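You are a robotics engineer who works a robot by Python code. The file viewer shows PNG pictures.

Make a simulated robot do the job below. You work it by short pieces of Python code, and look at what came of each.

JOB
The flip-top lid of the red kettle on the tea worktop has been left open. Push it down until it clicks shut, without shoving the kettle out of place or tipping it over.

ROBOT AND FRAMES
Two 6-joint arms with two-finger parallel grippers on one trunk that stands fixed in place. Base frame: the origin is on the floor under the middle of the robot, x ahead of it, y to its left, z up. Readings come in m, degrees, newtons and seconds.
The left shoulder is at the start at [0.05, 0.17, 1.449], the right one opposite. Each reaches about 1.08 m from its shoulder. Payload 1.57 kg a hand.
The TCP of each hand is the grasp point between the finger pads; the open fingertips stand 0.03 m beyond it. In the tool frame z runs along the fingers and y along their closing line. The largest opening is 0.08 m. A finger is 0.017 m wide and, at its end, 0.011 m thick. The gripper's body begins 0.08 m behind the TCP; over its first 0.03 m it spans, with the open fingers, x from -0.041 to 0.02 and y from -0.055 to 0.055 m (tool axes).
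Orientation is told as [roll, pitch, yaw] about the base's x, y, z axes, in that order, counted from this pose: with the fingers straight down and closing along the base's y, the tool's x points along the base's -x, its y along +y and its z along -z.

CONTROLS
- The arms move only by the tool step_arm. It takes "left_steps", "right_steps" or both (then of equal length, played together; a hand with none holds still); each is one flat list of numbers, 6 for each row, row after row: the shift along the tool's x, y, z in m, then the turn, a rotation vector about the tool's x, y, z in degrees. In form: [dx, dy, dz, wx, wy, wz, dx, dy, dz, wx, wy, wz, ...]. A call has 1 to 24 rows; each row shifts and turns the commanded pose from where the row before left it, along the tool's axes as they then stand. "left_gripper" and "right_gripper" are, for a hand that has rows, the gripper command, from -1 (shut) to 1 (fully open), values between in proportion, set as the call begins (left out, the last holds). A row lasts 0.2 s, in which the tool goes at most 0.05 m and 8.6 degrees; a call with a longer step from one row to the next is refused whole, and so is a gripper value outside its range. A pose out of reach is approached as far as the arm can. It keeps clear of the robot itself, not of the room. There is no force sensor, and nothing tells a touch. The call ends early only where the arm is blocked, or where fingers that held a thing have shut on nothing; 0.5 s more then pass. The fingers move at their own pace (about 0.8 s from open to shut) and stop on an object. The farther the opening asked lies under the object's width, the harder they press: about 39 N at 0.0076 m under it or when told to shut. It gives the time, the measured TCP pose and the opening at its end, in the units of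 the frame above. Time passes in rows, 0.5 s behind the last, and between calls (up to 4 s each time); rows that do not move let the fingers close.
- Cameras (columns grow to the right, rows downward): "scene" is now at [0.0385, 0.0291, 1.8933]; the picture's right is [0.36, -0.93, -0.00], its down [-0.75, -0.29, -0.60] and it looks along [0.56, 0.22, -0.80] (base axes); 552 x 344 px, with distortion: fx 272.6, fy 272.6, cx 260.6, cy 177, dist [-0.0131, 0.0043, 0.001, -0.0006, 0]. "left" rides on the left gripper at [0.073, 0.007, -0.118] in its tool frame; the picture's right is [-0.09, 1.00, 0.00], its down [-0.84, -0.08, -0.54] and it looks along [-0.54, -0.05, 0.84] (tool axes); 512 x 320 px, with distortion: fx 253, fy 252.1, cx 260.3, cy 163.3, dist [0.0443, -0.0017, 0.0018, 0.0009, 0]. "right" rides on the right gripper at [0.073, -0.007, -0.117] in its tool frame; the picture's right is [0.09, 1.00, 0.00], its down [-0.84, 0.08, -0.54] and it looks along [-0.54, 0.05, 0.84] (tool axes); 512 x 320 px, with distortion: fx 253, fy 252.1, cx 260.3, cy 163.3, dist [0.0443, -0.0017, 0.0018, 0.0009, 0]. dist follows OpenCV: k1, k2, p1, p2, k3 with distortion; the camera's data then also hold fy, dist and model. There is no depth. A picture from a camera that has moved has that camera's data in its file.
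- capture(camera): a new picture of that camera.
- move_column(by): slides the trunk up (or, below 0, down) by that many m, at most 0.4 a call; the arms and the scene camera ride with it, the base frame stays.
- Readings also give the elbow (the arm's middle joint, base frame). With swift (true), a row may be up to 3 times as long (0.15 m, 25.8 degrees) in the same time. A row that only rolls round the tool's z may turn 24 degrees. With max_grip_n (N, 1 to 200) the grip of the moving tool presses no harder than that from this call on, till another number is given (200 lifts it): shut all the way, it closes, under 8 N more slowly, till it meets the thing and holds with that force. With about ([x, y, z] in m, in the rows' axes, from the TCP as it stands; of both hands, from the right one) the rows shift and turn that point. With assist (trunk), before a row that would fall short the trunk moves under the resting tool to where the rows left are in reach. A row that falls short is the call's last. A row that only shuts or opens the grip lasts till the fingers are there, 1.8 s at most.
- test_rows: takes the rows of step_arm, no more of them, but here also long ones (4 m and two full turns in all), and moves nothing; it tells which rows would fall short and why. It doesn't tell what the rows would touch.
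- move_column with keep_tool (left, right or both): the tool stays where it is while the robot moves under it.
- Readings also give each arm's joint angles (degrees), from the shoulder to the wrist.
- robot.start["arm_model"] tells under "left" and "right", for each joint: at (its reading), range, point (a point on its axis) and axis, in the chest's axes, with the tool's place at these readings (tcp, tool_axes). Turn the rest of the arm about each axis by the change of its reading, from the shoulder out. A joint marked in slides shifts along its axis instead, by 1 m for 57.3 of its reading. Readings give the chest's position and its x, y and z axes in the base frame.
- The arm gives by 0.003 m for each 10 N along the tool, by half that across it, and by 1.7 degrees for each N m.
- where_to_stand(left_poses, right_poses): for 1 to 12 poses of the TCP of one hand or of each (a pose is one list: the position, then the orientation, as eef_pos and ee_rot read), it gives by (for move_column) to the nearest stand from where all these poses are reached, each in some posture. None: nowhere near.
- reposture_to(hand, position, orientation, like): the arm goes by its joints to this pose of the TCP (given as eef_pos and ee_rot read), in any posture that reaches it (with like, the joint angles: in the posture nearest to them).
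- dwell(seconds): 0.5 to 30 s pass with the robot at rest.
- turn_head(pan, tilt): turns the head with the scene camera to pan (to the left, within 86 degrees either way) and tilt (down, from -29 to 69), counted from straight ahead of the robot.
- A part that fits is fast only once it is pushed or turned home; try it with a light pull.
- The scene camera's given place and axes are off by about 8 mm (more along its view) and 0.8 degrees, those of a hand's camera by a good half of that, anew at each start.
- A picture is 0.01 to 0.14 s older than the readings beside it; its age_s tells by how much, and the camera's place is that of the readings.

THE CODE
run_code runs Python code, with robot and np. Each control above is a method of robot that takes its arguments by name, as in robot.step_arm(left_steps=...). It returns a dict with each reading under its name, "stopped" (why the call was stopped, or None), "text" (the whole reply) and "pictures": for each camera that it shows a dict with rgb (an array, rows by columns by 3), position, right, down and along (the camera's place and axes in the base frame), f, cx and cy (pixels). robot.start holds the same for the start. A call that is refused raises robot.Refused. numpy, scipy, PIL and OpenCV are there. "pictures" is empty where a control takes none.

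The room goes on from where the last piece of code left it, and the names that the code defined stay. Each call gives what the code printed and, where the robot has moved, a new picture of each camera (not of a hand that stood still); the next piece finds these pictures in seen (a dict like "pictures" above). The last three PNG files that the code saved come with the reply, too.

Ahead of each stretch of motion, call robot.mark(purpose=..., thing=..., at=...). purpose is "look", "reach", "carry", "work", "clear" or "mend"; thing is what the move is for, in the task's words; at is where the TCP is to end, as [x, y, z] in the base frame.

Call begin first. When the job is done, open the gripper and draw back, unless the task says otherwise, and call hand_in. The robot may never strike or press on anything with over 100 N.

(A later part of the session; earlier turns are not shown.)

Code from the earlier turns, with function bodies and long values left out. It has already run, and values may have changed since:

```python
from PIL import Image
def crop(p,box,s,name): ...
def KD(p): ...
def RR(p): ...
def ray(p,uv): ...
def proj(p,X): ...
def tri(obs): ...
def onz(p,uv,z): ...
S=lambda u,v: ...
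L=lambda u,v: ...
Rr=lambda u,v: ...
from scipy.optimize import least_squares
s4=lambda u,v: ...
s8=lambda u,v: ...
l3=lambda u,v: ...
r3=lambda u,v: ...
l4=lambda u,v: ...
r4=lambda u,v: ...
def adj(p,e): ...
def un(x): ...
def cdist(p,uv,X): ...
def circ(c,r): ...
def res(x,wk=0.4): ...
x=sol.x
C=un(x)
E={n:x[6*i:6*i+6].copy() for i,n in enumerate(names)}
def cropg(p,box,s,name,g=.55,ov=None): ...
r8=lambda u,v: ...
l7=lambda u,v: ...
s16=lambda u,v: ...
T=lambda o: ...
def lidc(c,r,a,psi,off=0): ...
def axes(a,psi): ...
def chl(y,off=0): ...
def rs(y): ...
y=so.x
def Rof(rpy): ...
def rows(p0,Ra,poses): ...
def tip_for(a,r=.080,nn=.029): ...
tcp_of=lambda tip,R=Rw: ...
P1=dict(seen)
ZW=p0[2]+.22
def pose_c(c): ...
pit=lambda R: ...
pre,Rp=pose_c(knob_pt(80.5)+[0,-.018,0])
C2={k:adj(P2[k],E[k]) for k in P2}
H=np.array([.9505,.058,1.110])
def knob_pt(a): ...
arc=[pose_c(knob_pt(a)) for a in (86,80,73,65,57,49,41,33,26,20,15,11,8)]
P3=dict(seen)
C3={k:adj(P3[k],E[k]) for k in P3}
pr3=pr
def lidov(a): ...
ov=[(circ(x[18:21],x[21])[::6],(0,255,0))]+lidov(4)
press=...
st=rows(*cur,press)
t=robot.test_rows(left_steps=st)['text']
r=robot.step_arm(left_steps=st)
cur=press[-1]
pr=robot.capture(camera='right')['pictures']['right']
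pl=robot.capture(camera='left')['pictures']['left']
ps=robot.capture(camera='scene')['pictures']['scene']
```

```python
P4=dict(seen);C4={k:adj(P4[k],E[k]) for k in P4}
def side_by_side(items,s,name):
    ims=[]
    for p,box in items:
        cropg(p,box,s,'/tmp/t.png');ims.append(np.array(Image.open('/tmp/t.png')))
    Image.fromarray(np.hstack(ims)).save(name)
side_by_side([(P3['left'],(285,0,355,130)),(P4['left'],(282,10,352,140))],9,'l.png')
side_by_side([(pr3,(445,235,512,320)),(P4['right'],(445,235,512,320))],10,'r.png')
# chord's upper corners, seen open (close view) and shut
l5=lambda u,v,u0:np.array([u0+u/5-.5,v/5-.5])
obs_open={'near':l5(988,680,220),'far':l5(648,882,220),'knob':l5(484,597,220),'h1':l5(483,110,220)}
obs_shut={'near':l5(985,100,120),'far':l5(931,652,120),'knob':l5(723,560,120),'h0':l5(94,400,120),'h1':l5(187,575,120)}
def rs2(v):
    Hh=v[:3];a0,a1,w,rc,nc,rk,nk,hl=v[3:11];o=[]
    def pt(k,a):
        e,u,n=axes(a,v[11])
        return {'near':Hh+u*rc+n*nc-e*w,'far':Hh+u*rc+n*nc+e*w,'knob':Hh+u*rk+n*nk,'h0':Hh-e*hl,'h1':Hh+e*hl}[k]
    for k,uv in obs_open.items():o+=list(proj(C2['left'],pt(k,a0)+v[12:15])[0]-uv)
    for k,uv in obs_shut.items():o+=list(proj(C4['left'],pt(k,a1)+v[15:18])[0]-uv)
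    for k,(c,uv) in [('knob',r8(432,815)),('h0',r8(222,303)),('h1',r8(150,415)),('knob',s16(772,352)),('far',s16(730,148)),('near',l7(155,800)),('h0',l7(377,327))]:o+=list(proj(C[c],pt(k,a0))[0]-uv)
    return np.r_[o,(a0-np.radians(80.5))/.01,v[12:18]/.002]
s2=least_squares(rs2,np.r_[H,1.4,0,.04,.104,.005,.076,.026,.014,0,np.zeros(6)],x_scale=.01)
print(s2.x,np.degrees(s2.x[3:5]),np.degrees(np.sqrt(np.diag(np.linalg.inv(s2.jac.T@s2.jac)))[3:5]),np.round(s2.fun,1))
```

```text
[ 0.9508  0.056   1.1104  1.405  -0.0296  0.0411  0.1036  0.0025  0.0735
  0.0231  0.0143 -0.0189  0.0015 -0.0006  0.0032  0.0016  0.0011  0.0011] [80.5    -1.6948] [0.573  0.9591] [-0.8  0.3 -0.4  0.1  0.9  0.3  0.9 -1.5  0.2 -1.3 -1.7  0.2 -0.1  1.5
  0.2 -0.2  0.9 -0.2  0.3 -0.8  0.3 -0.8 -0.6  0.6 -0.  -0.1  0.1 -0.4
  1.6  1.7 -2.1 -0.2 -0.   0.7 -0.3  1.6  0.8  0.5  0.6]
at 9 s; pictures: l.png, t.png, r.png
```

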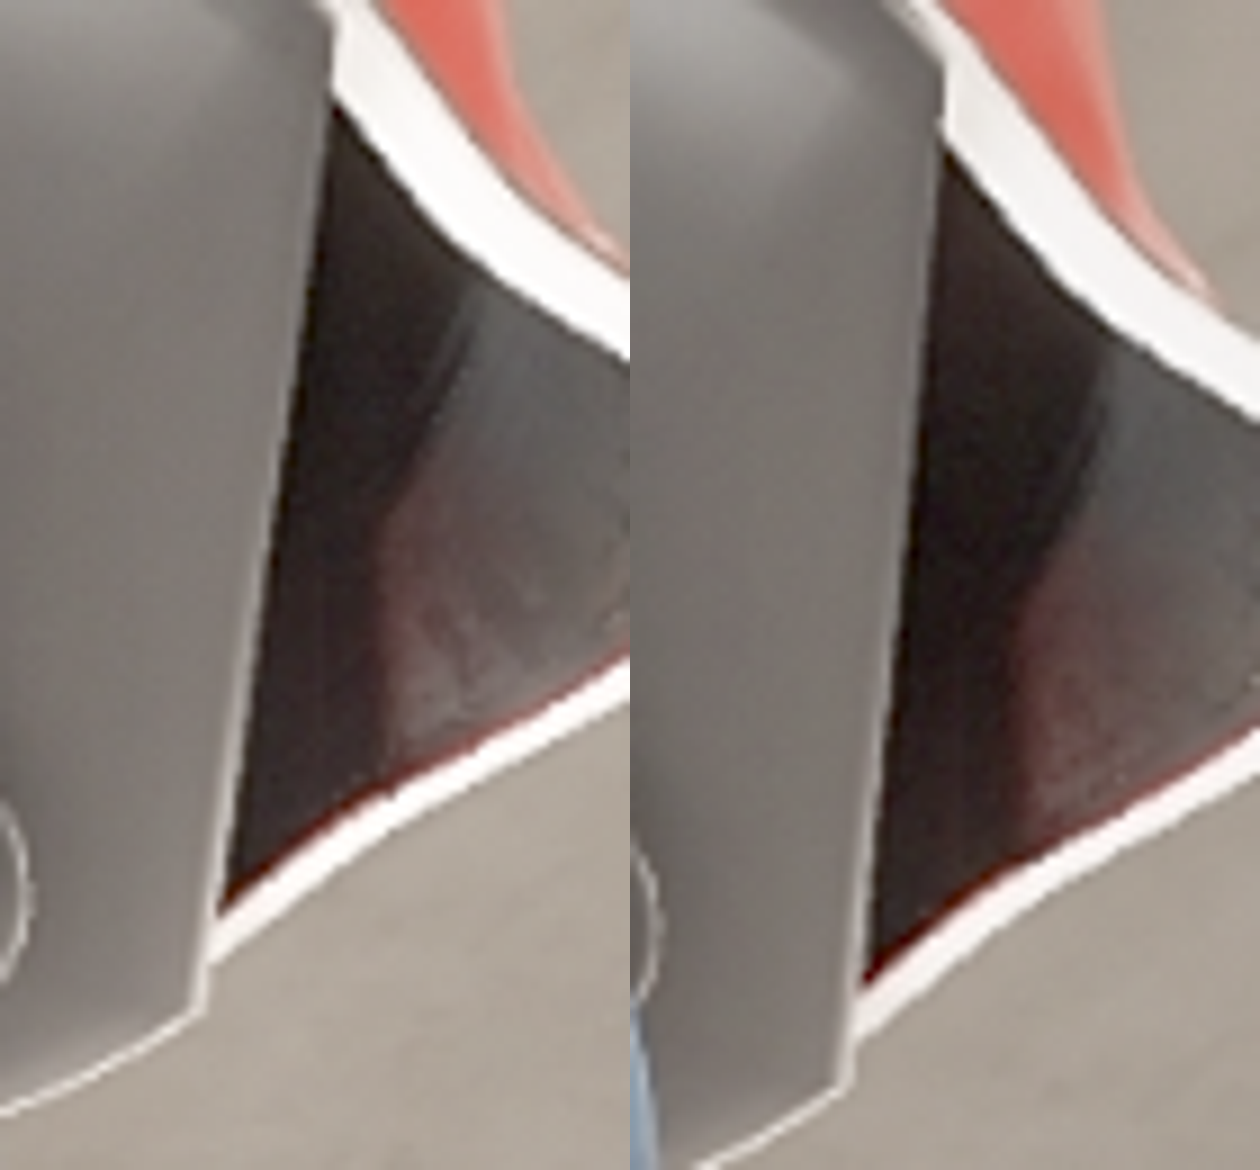

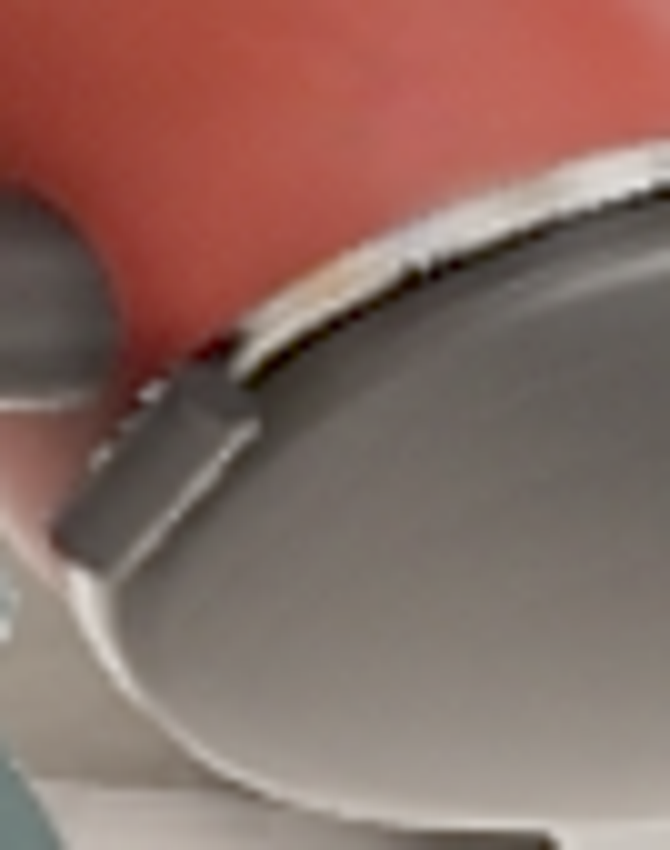

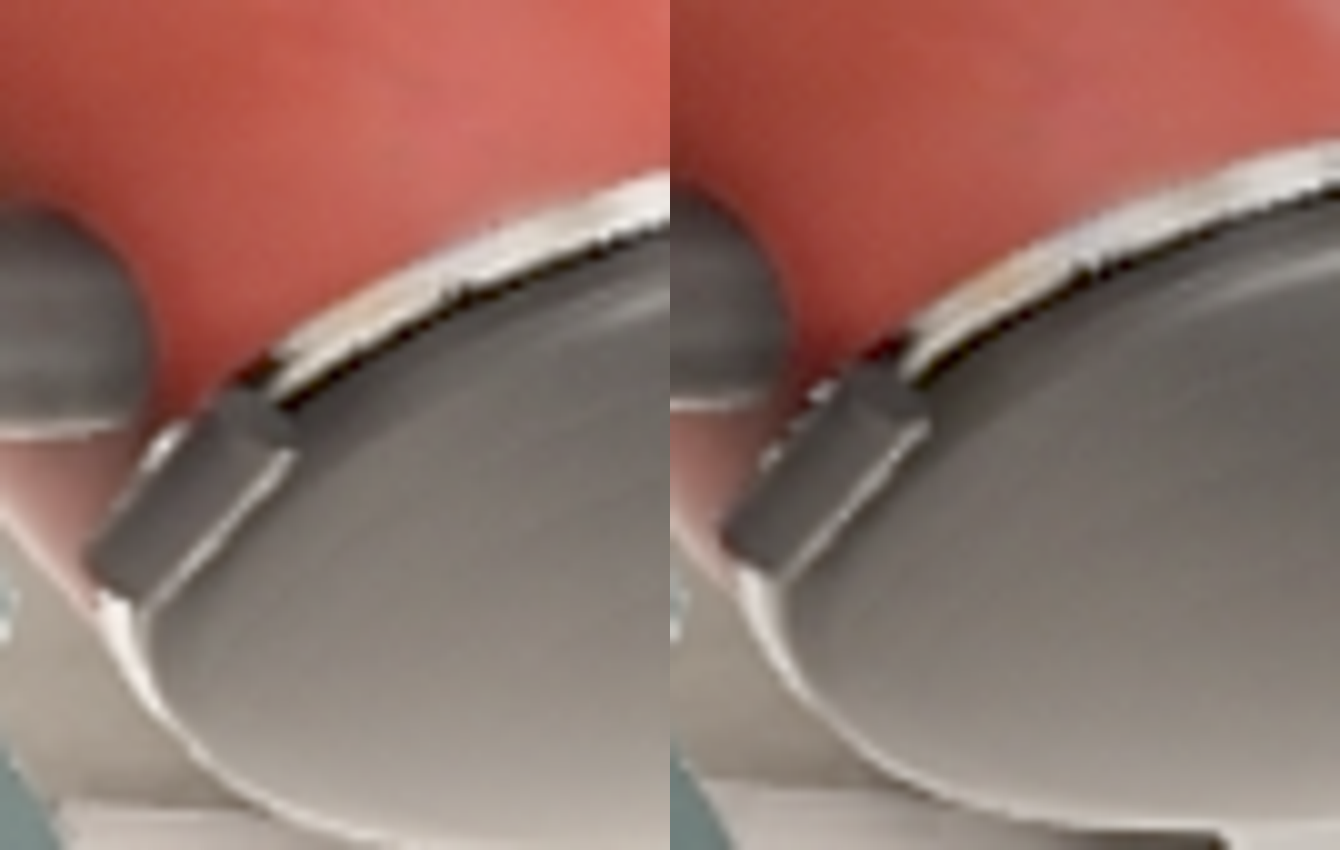

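```python
pc=np.array(r['left_eef_pos']);Rc=Rof(r['left_ee_rot'])
def pose_p(xx,yy,a): return np.array([xx,yy,ZW-.22*np.cos(np.radians(a))]),Rof([0,-a,0])
up=[pose_p(.9432,.1305,26),pose_p(.940,.131,31.5),pose_p(.933,.132,37),pose_p(.923,.133,41)]
st=rows(pc,Rc,up)
t=robot.test_rows(left_steps=st)['text'];print(t)
if 'every row' in t:
    robot.mark(purpose="clear",thing="flip-top lid of the red kettle",at=[float(v) for v in up[-1][0]])
    r=robot.step_arm(left_steps=st);print(r['text'],r['stopped'])
    if r['stopped'] is None:
        bk=[pose_p(.908,.135,43.5),pose_p(.885,.138,45.5),pose_p(.86,.141,47),pose_p(.838,.144,48),pose_p(.825,.145,48)]
        st=rows(*up[-1],bk);t=robot.test_rows(left_steps=st)['text'];print(t)
        if 'every row' in t:
            robot.mark(purpose="clear",thing="flip-top lid of the red kettle",at=[float(v) for v in bk[-1][0]])
            r=robot.step_arm(left_steps=st,left_gripper=1);print(r['text'],r['stopped'])
```

```text
left hand would fall short: row 4 (row 4: the arm can't take that pose from this posture; short by 0.009 m and 2.0 degrees; no clear posture reaches the last pose from here; with assist the robot looks for a place from which the rows are in reach)
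at 9 s; pictures: scene
```

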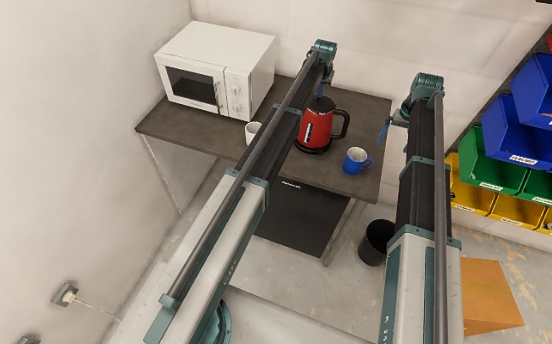

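```python
bk=[pose_p(.908,.135,43.5),pose_p(.885,.138,45.5),pose_p(.86,.141,47),pose_p(.838,.144,48),pose_p(.825,.145,48)]
for dz in (-.002,0,.001,.002,.003,.004,.005,.006,.008):
    print(dz,robot.test_rows(left_steps=rows(pc,Rc,[(q+[0,0,dz],R) for q,R in up+bk]))['text'][:130])
```

```text
-0.002 left hand would fall short: row 4, 6, 8 (row 4: the arm can't take that pose from this posture; short by 0.009 m and 2.0 degrees; 
0 left hand would fall short: row 4, 6, 8 (row 4: the arm can't take that pose from this posture; short by 0.009 m and 2.0 degrees; 
0.001 every row is in reach
0.002 every row is in reach
0.003 every row is in reach
0.004 every row is in reach
0.005 every row is in reach
0.006 left hand would fall short: row 8 (row 8: the arm can't take that pose from this posture; short by 0.012 m and 0.0 degrees; no cle
0.008 left hand would fall short: row 1, 5, 7, 9 (row 1: the arm can't take that pose from this posture; short by 0.008 m and 2.0 degree
at 9 s; pictures: scene
```

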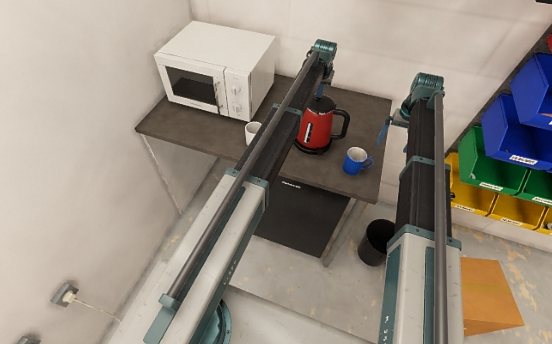

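```python
up2=[(q+[0,0,.0015],R) for q,R in up]
robot.mark(purpose="clear",thing="flip-top lid of the red kettle",at=[float(v) for v in up2[-1][0]])
r=robot.step_arm(left_steps=rows(pc,Rc,up2));print(r['text'],r['stopped'])
if r['stopped'] is None:
    pl=robot.capture(camera='left')['pictures']['left'];cropg(pl,(120,0,390,180),4,'l.png')
    for dz in (0,.0015,-.0015,.003):
        st=rows(*up2[-1],[(q+[0,0,dz],R) for q,R in bk]);t=robot.test_rows(left_steps=st)['text'];print(dz,t)
        if 'every row' in t:
            robot.mark(purpose="clear",thing="flip-top lid of the red kettle",at=[float(v) for v in bk[-1][0]])
            r=robot.step_arm(left_steps=st,left_gripper=1);print(r['text'],r['stopped']);break
pr=robot.capture(camera='right')['pictures']['right'];ps=robot.capture(camera='scene')['pictures']['scene']
def sbs(items,s,name):
    Image.fromarray(np.hstack([np.array(Image.fromarray((255*(p['rgb']/255.)**.55).astype(np.uint8)).crop(b).resize(((b[2]-b[0])*s,(b[3]-b[1])*s),Image.BICUBIC)) for p,b in items])).save(name)
sbs([(P1['right'],(340,100,512,320)),(pr,(340,100,512,320))],4,'r.png')
sbs([(P1['scene'],(285,70,380,180)),(ps,(285,70,380,180))],8,'s.png')
```

```text
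clock: 10.8
left_eef_pos: [0.9248, 0.1339, 1.2061]
left_ee_rot: [-0.1, -40.3, 0.0]
left_grip_width: 0.0001
left_joint angles: [-2.8, 0.0, 9.1, 9.9, -2.2, -49.6, 3.6]
left_elbow: [0.6778, 0.1382, 1.3776]
right_eef_pos: [0.7939, -0.1715, 1.1541]
right_ee_rot: [-0.1, 0.1, 0.0]
right_grip_width: 0.08
right_joint angles: [0.0, 0.0, 8.6, 11.0, 0.0, -90.0, 0.0]
right_elbow: [0.6913, -0.1703, 1.3751]
left joints allow a turn about the tool's z of: [170.0, -170.0]
trunk travel left (down, up): [-0.881, 0.089]
chest position: [0.0024, -0.0013, 1.3753]
chest axes: [[1.0, 0.0, -0.0018], [0.0, 1.0, 0.0001], [0.0018, -0.0001, 1.0]]
head pan, tilt: [21.1, 52.9] None
0 every row is in reach
clock: 12.4
left_eef_pos: [0.8257, 0.1448, 1.2259]
left_ee_rot: [0.0, -47.3, -0.3]
left_grip_width: 0.0797
left_joint angles: [-2.3, 0.0, 5.7, 6.5, -2.3, -42.6, 3.2]
left_elbow: [0.5635, 0.1476, 1.3766]
right_eef_pos: [0.7942, -0.1715, 1.1541]
right_ee_rot: [-0.1, 0.1, 0.0]
right_grip_width: 0.08
right_joint angles: [0.0, 0.0, 8.6, 11.0, 0.0, -90.0, 0.0]
right_elbow: [0.6913, -0.1703, 1.3751]
left joints allow a turn about the tool's z of: [170.0, -170.0]
trunk travel left (down, up): [-0.881, 0.089]
chest position: [0.0023, -0.0013, 1.3753]
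chest axes: [[1.0, 0.0, -0.0017], [0.0, 1.0, 0.0], [0.0017, 0.0, 1.0]]
head pan, tilt: [21.1, 52.9] None
at 12 s; pictures: scene, left, l.png, r.png, s.png
```

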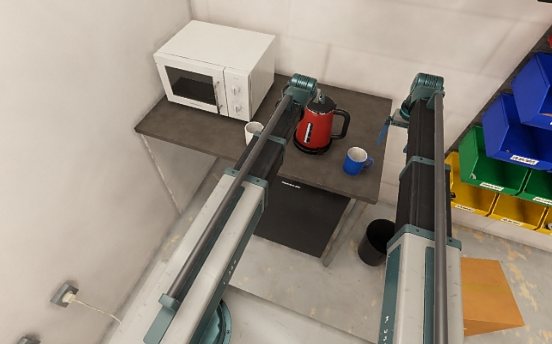

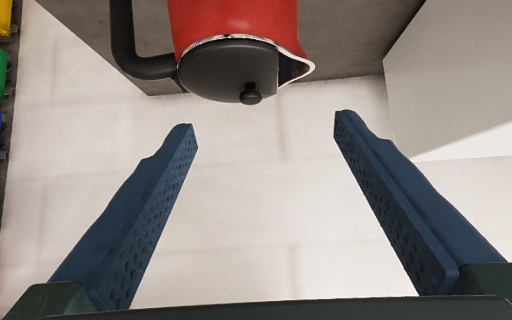

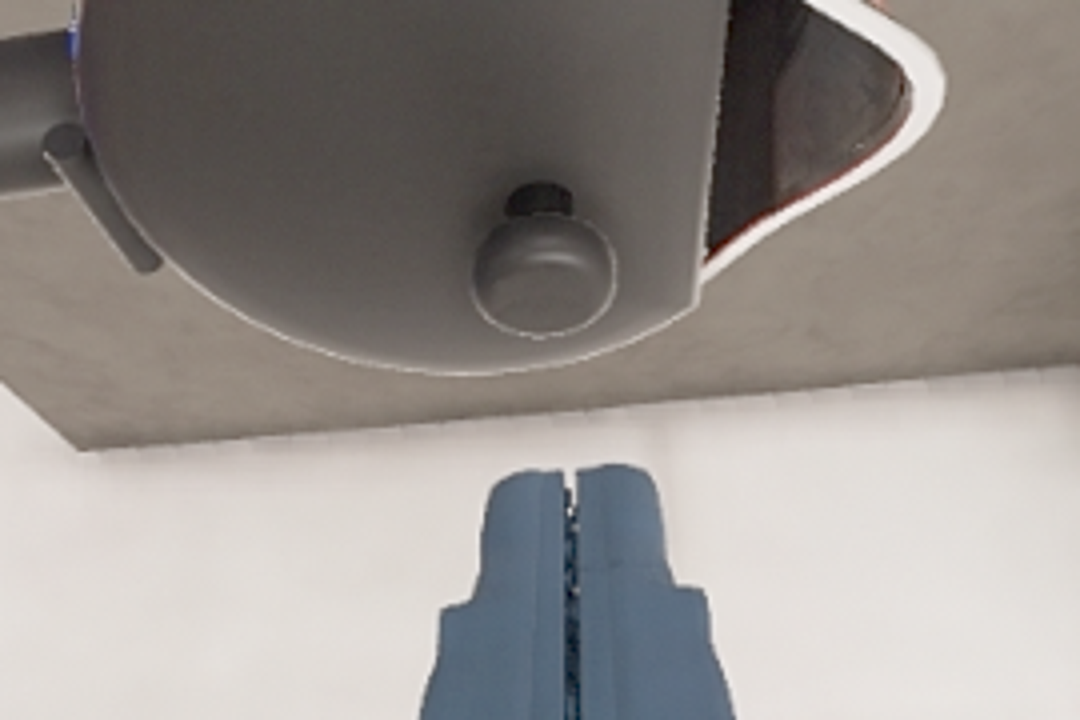

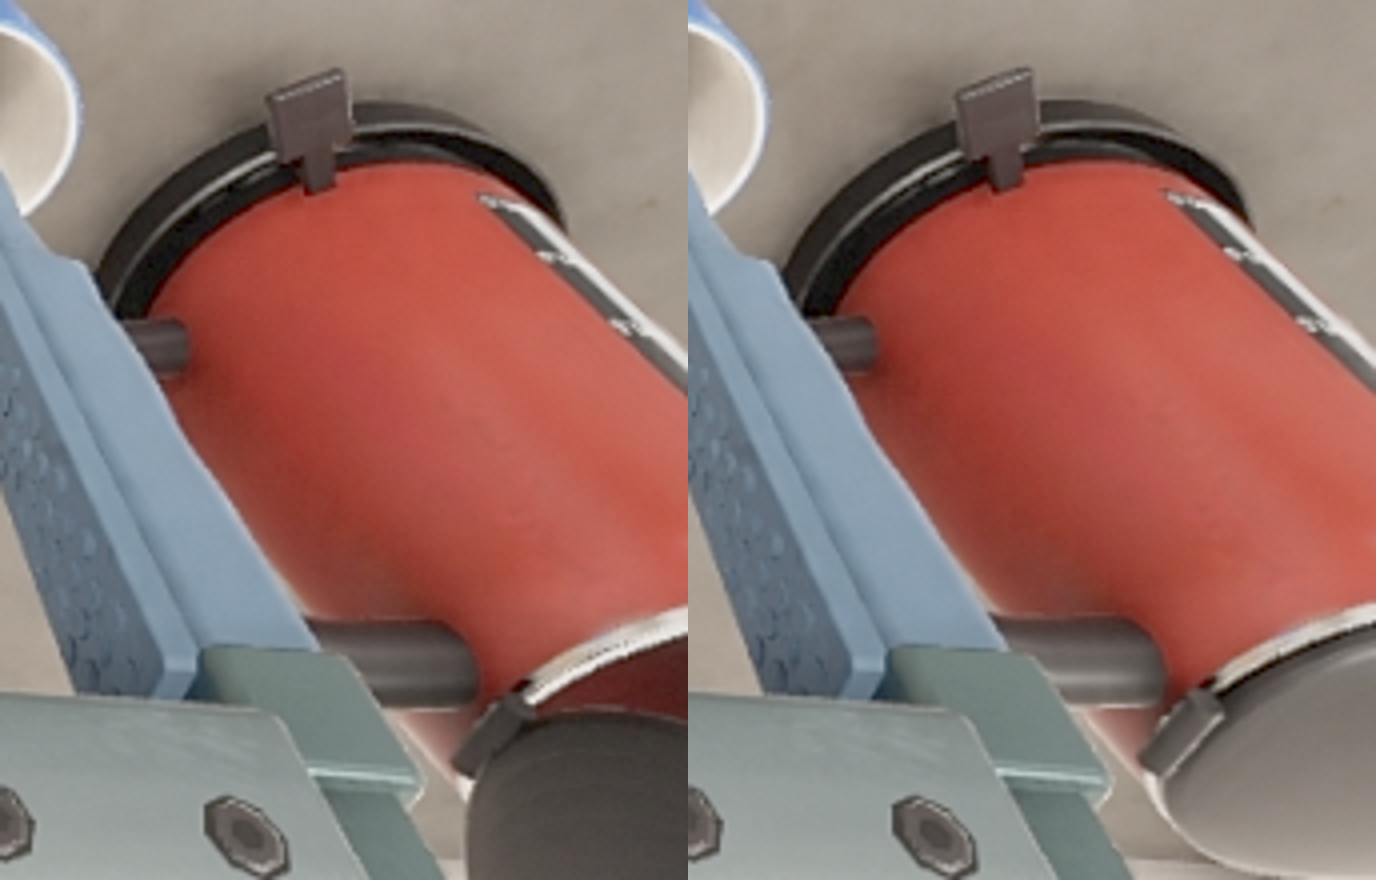

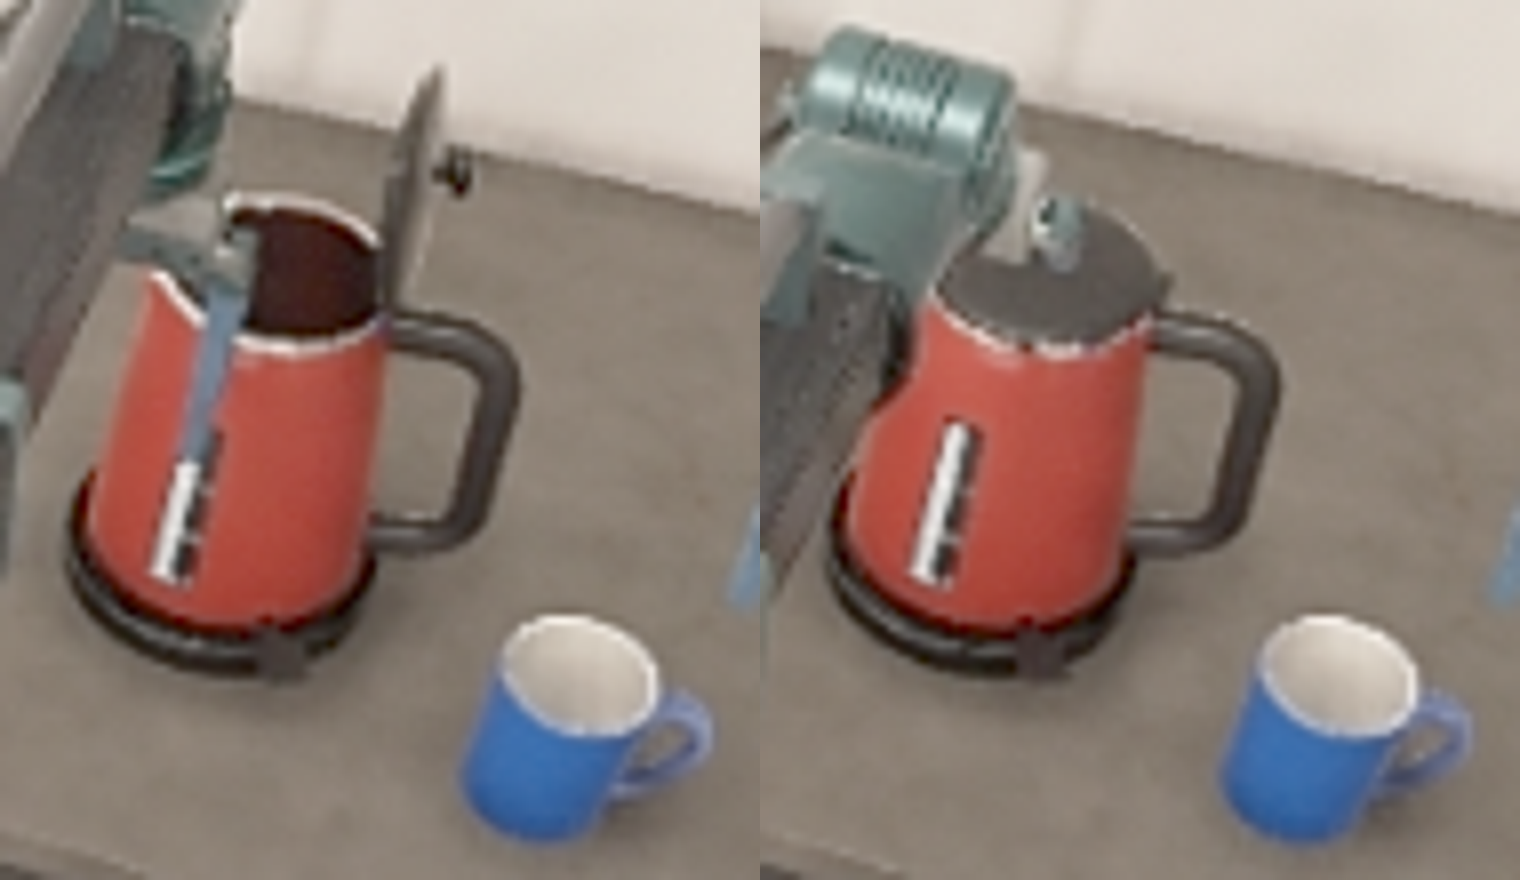

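```python
cropg(seen['left'],(150,10,330,115),8,'l.png');Image.open('l.png').rotate(180).save('l.png')
```

```text
at 12 s; pictures: l.png
```

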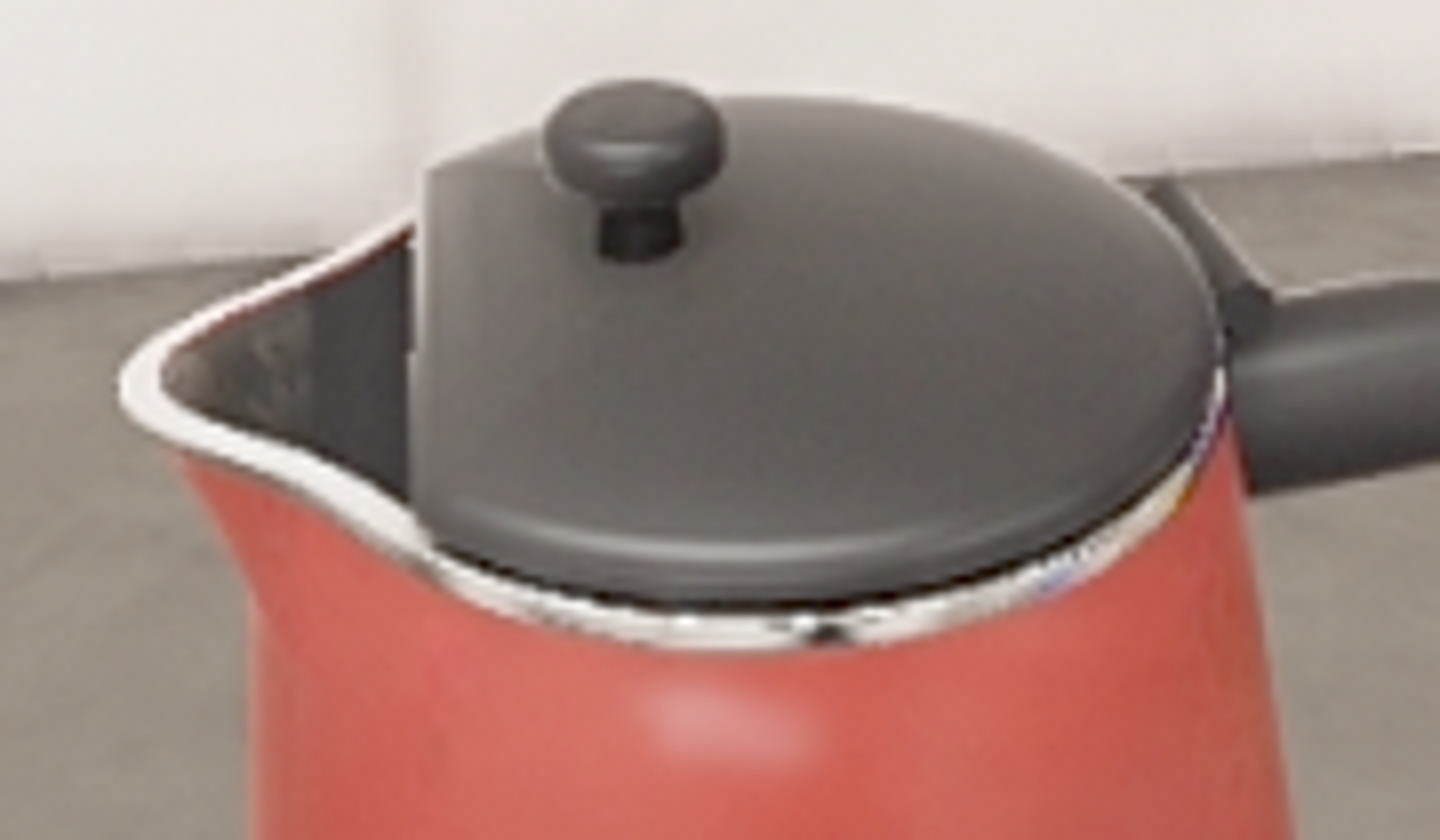

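Request:
hand_in()

```text
Handed in.
```

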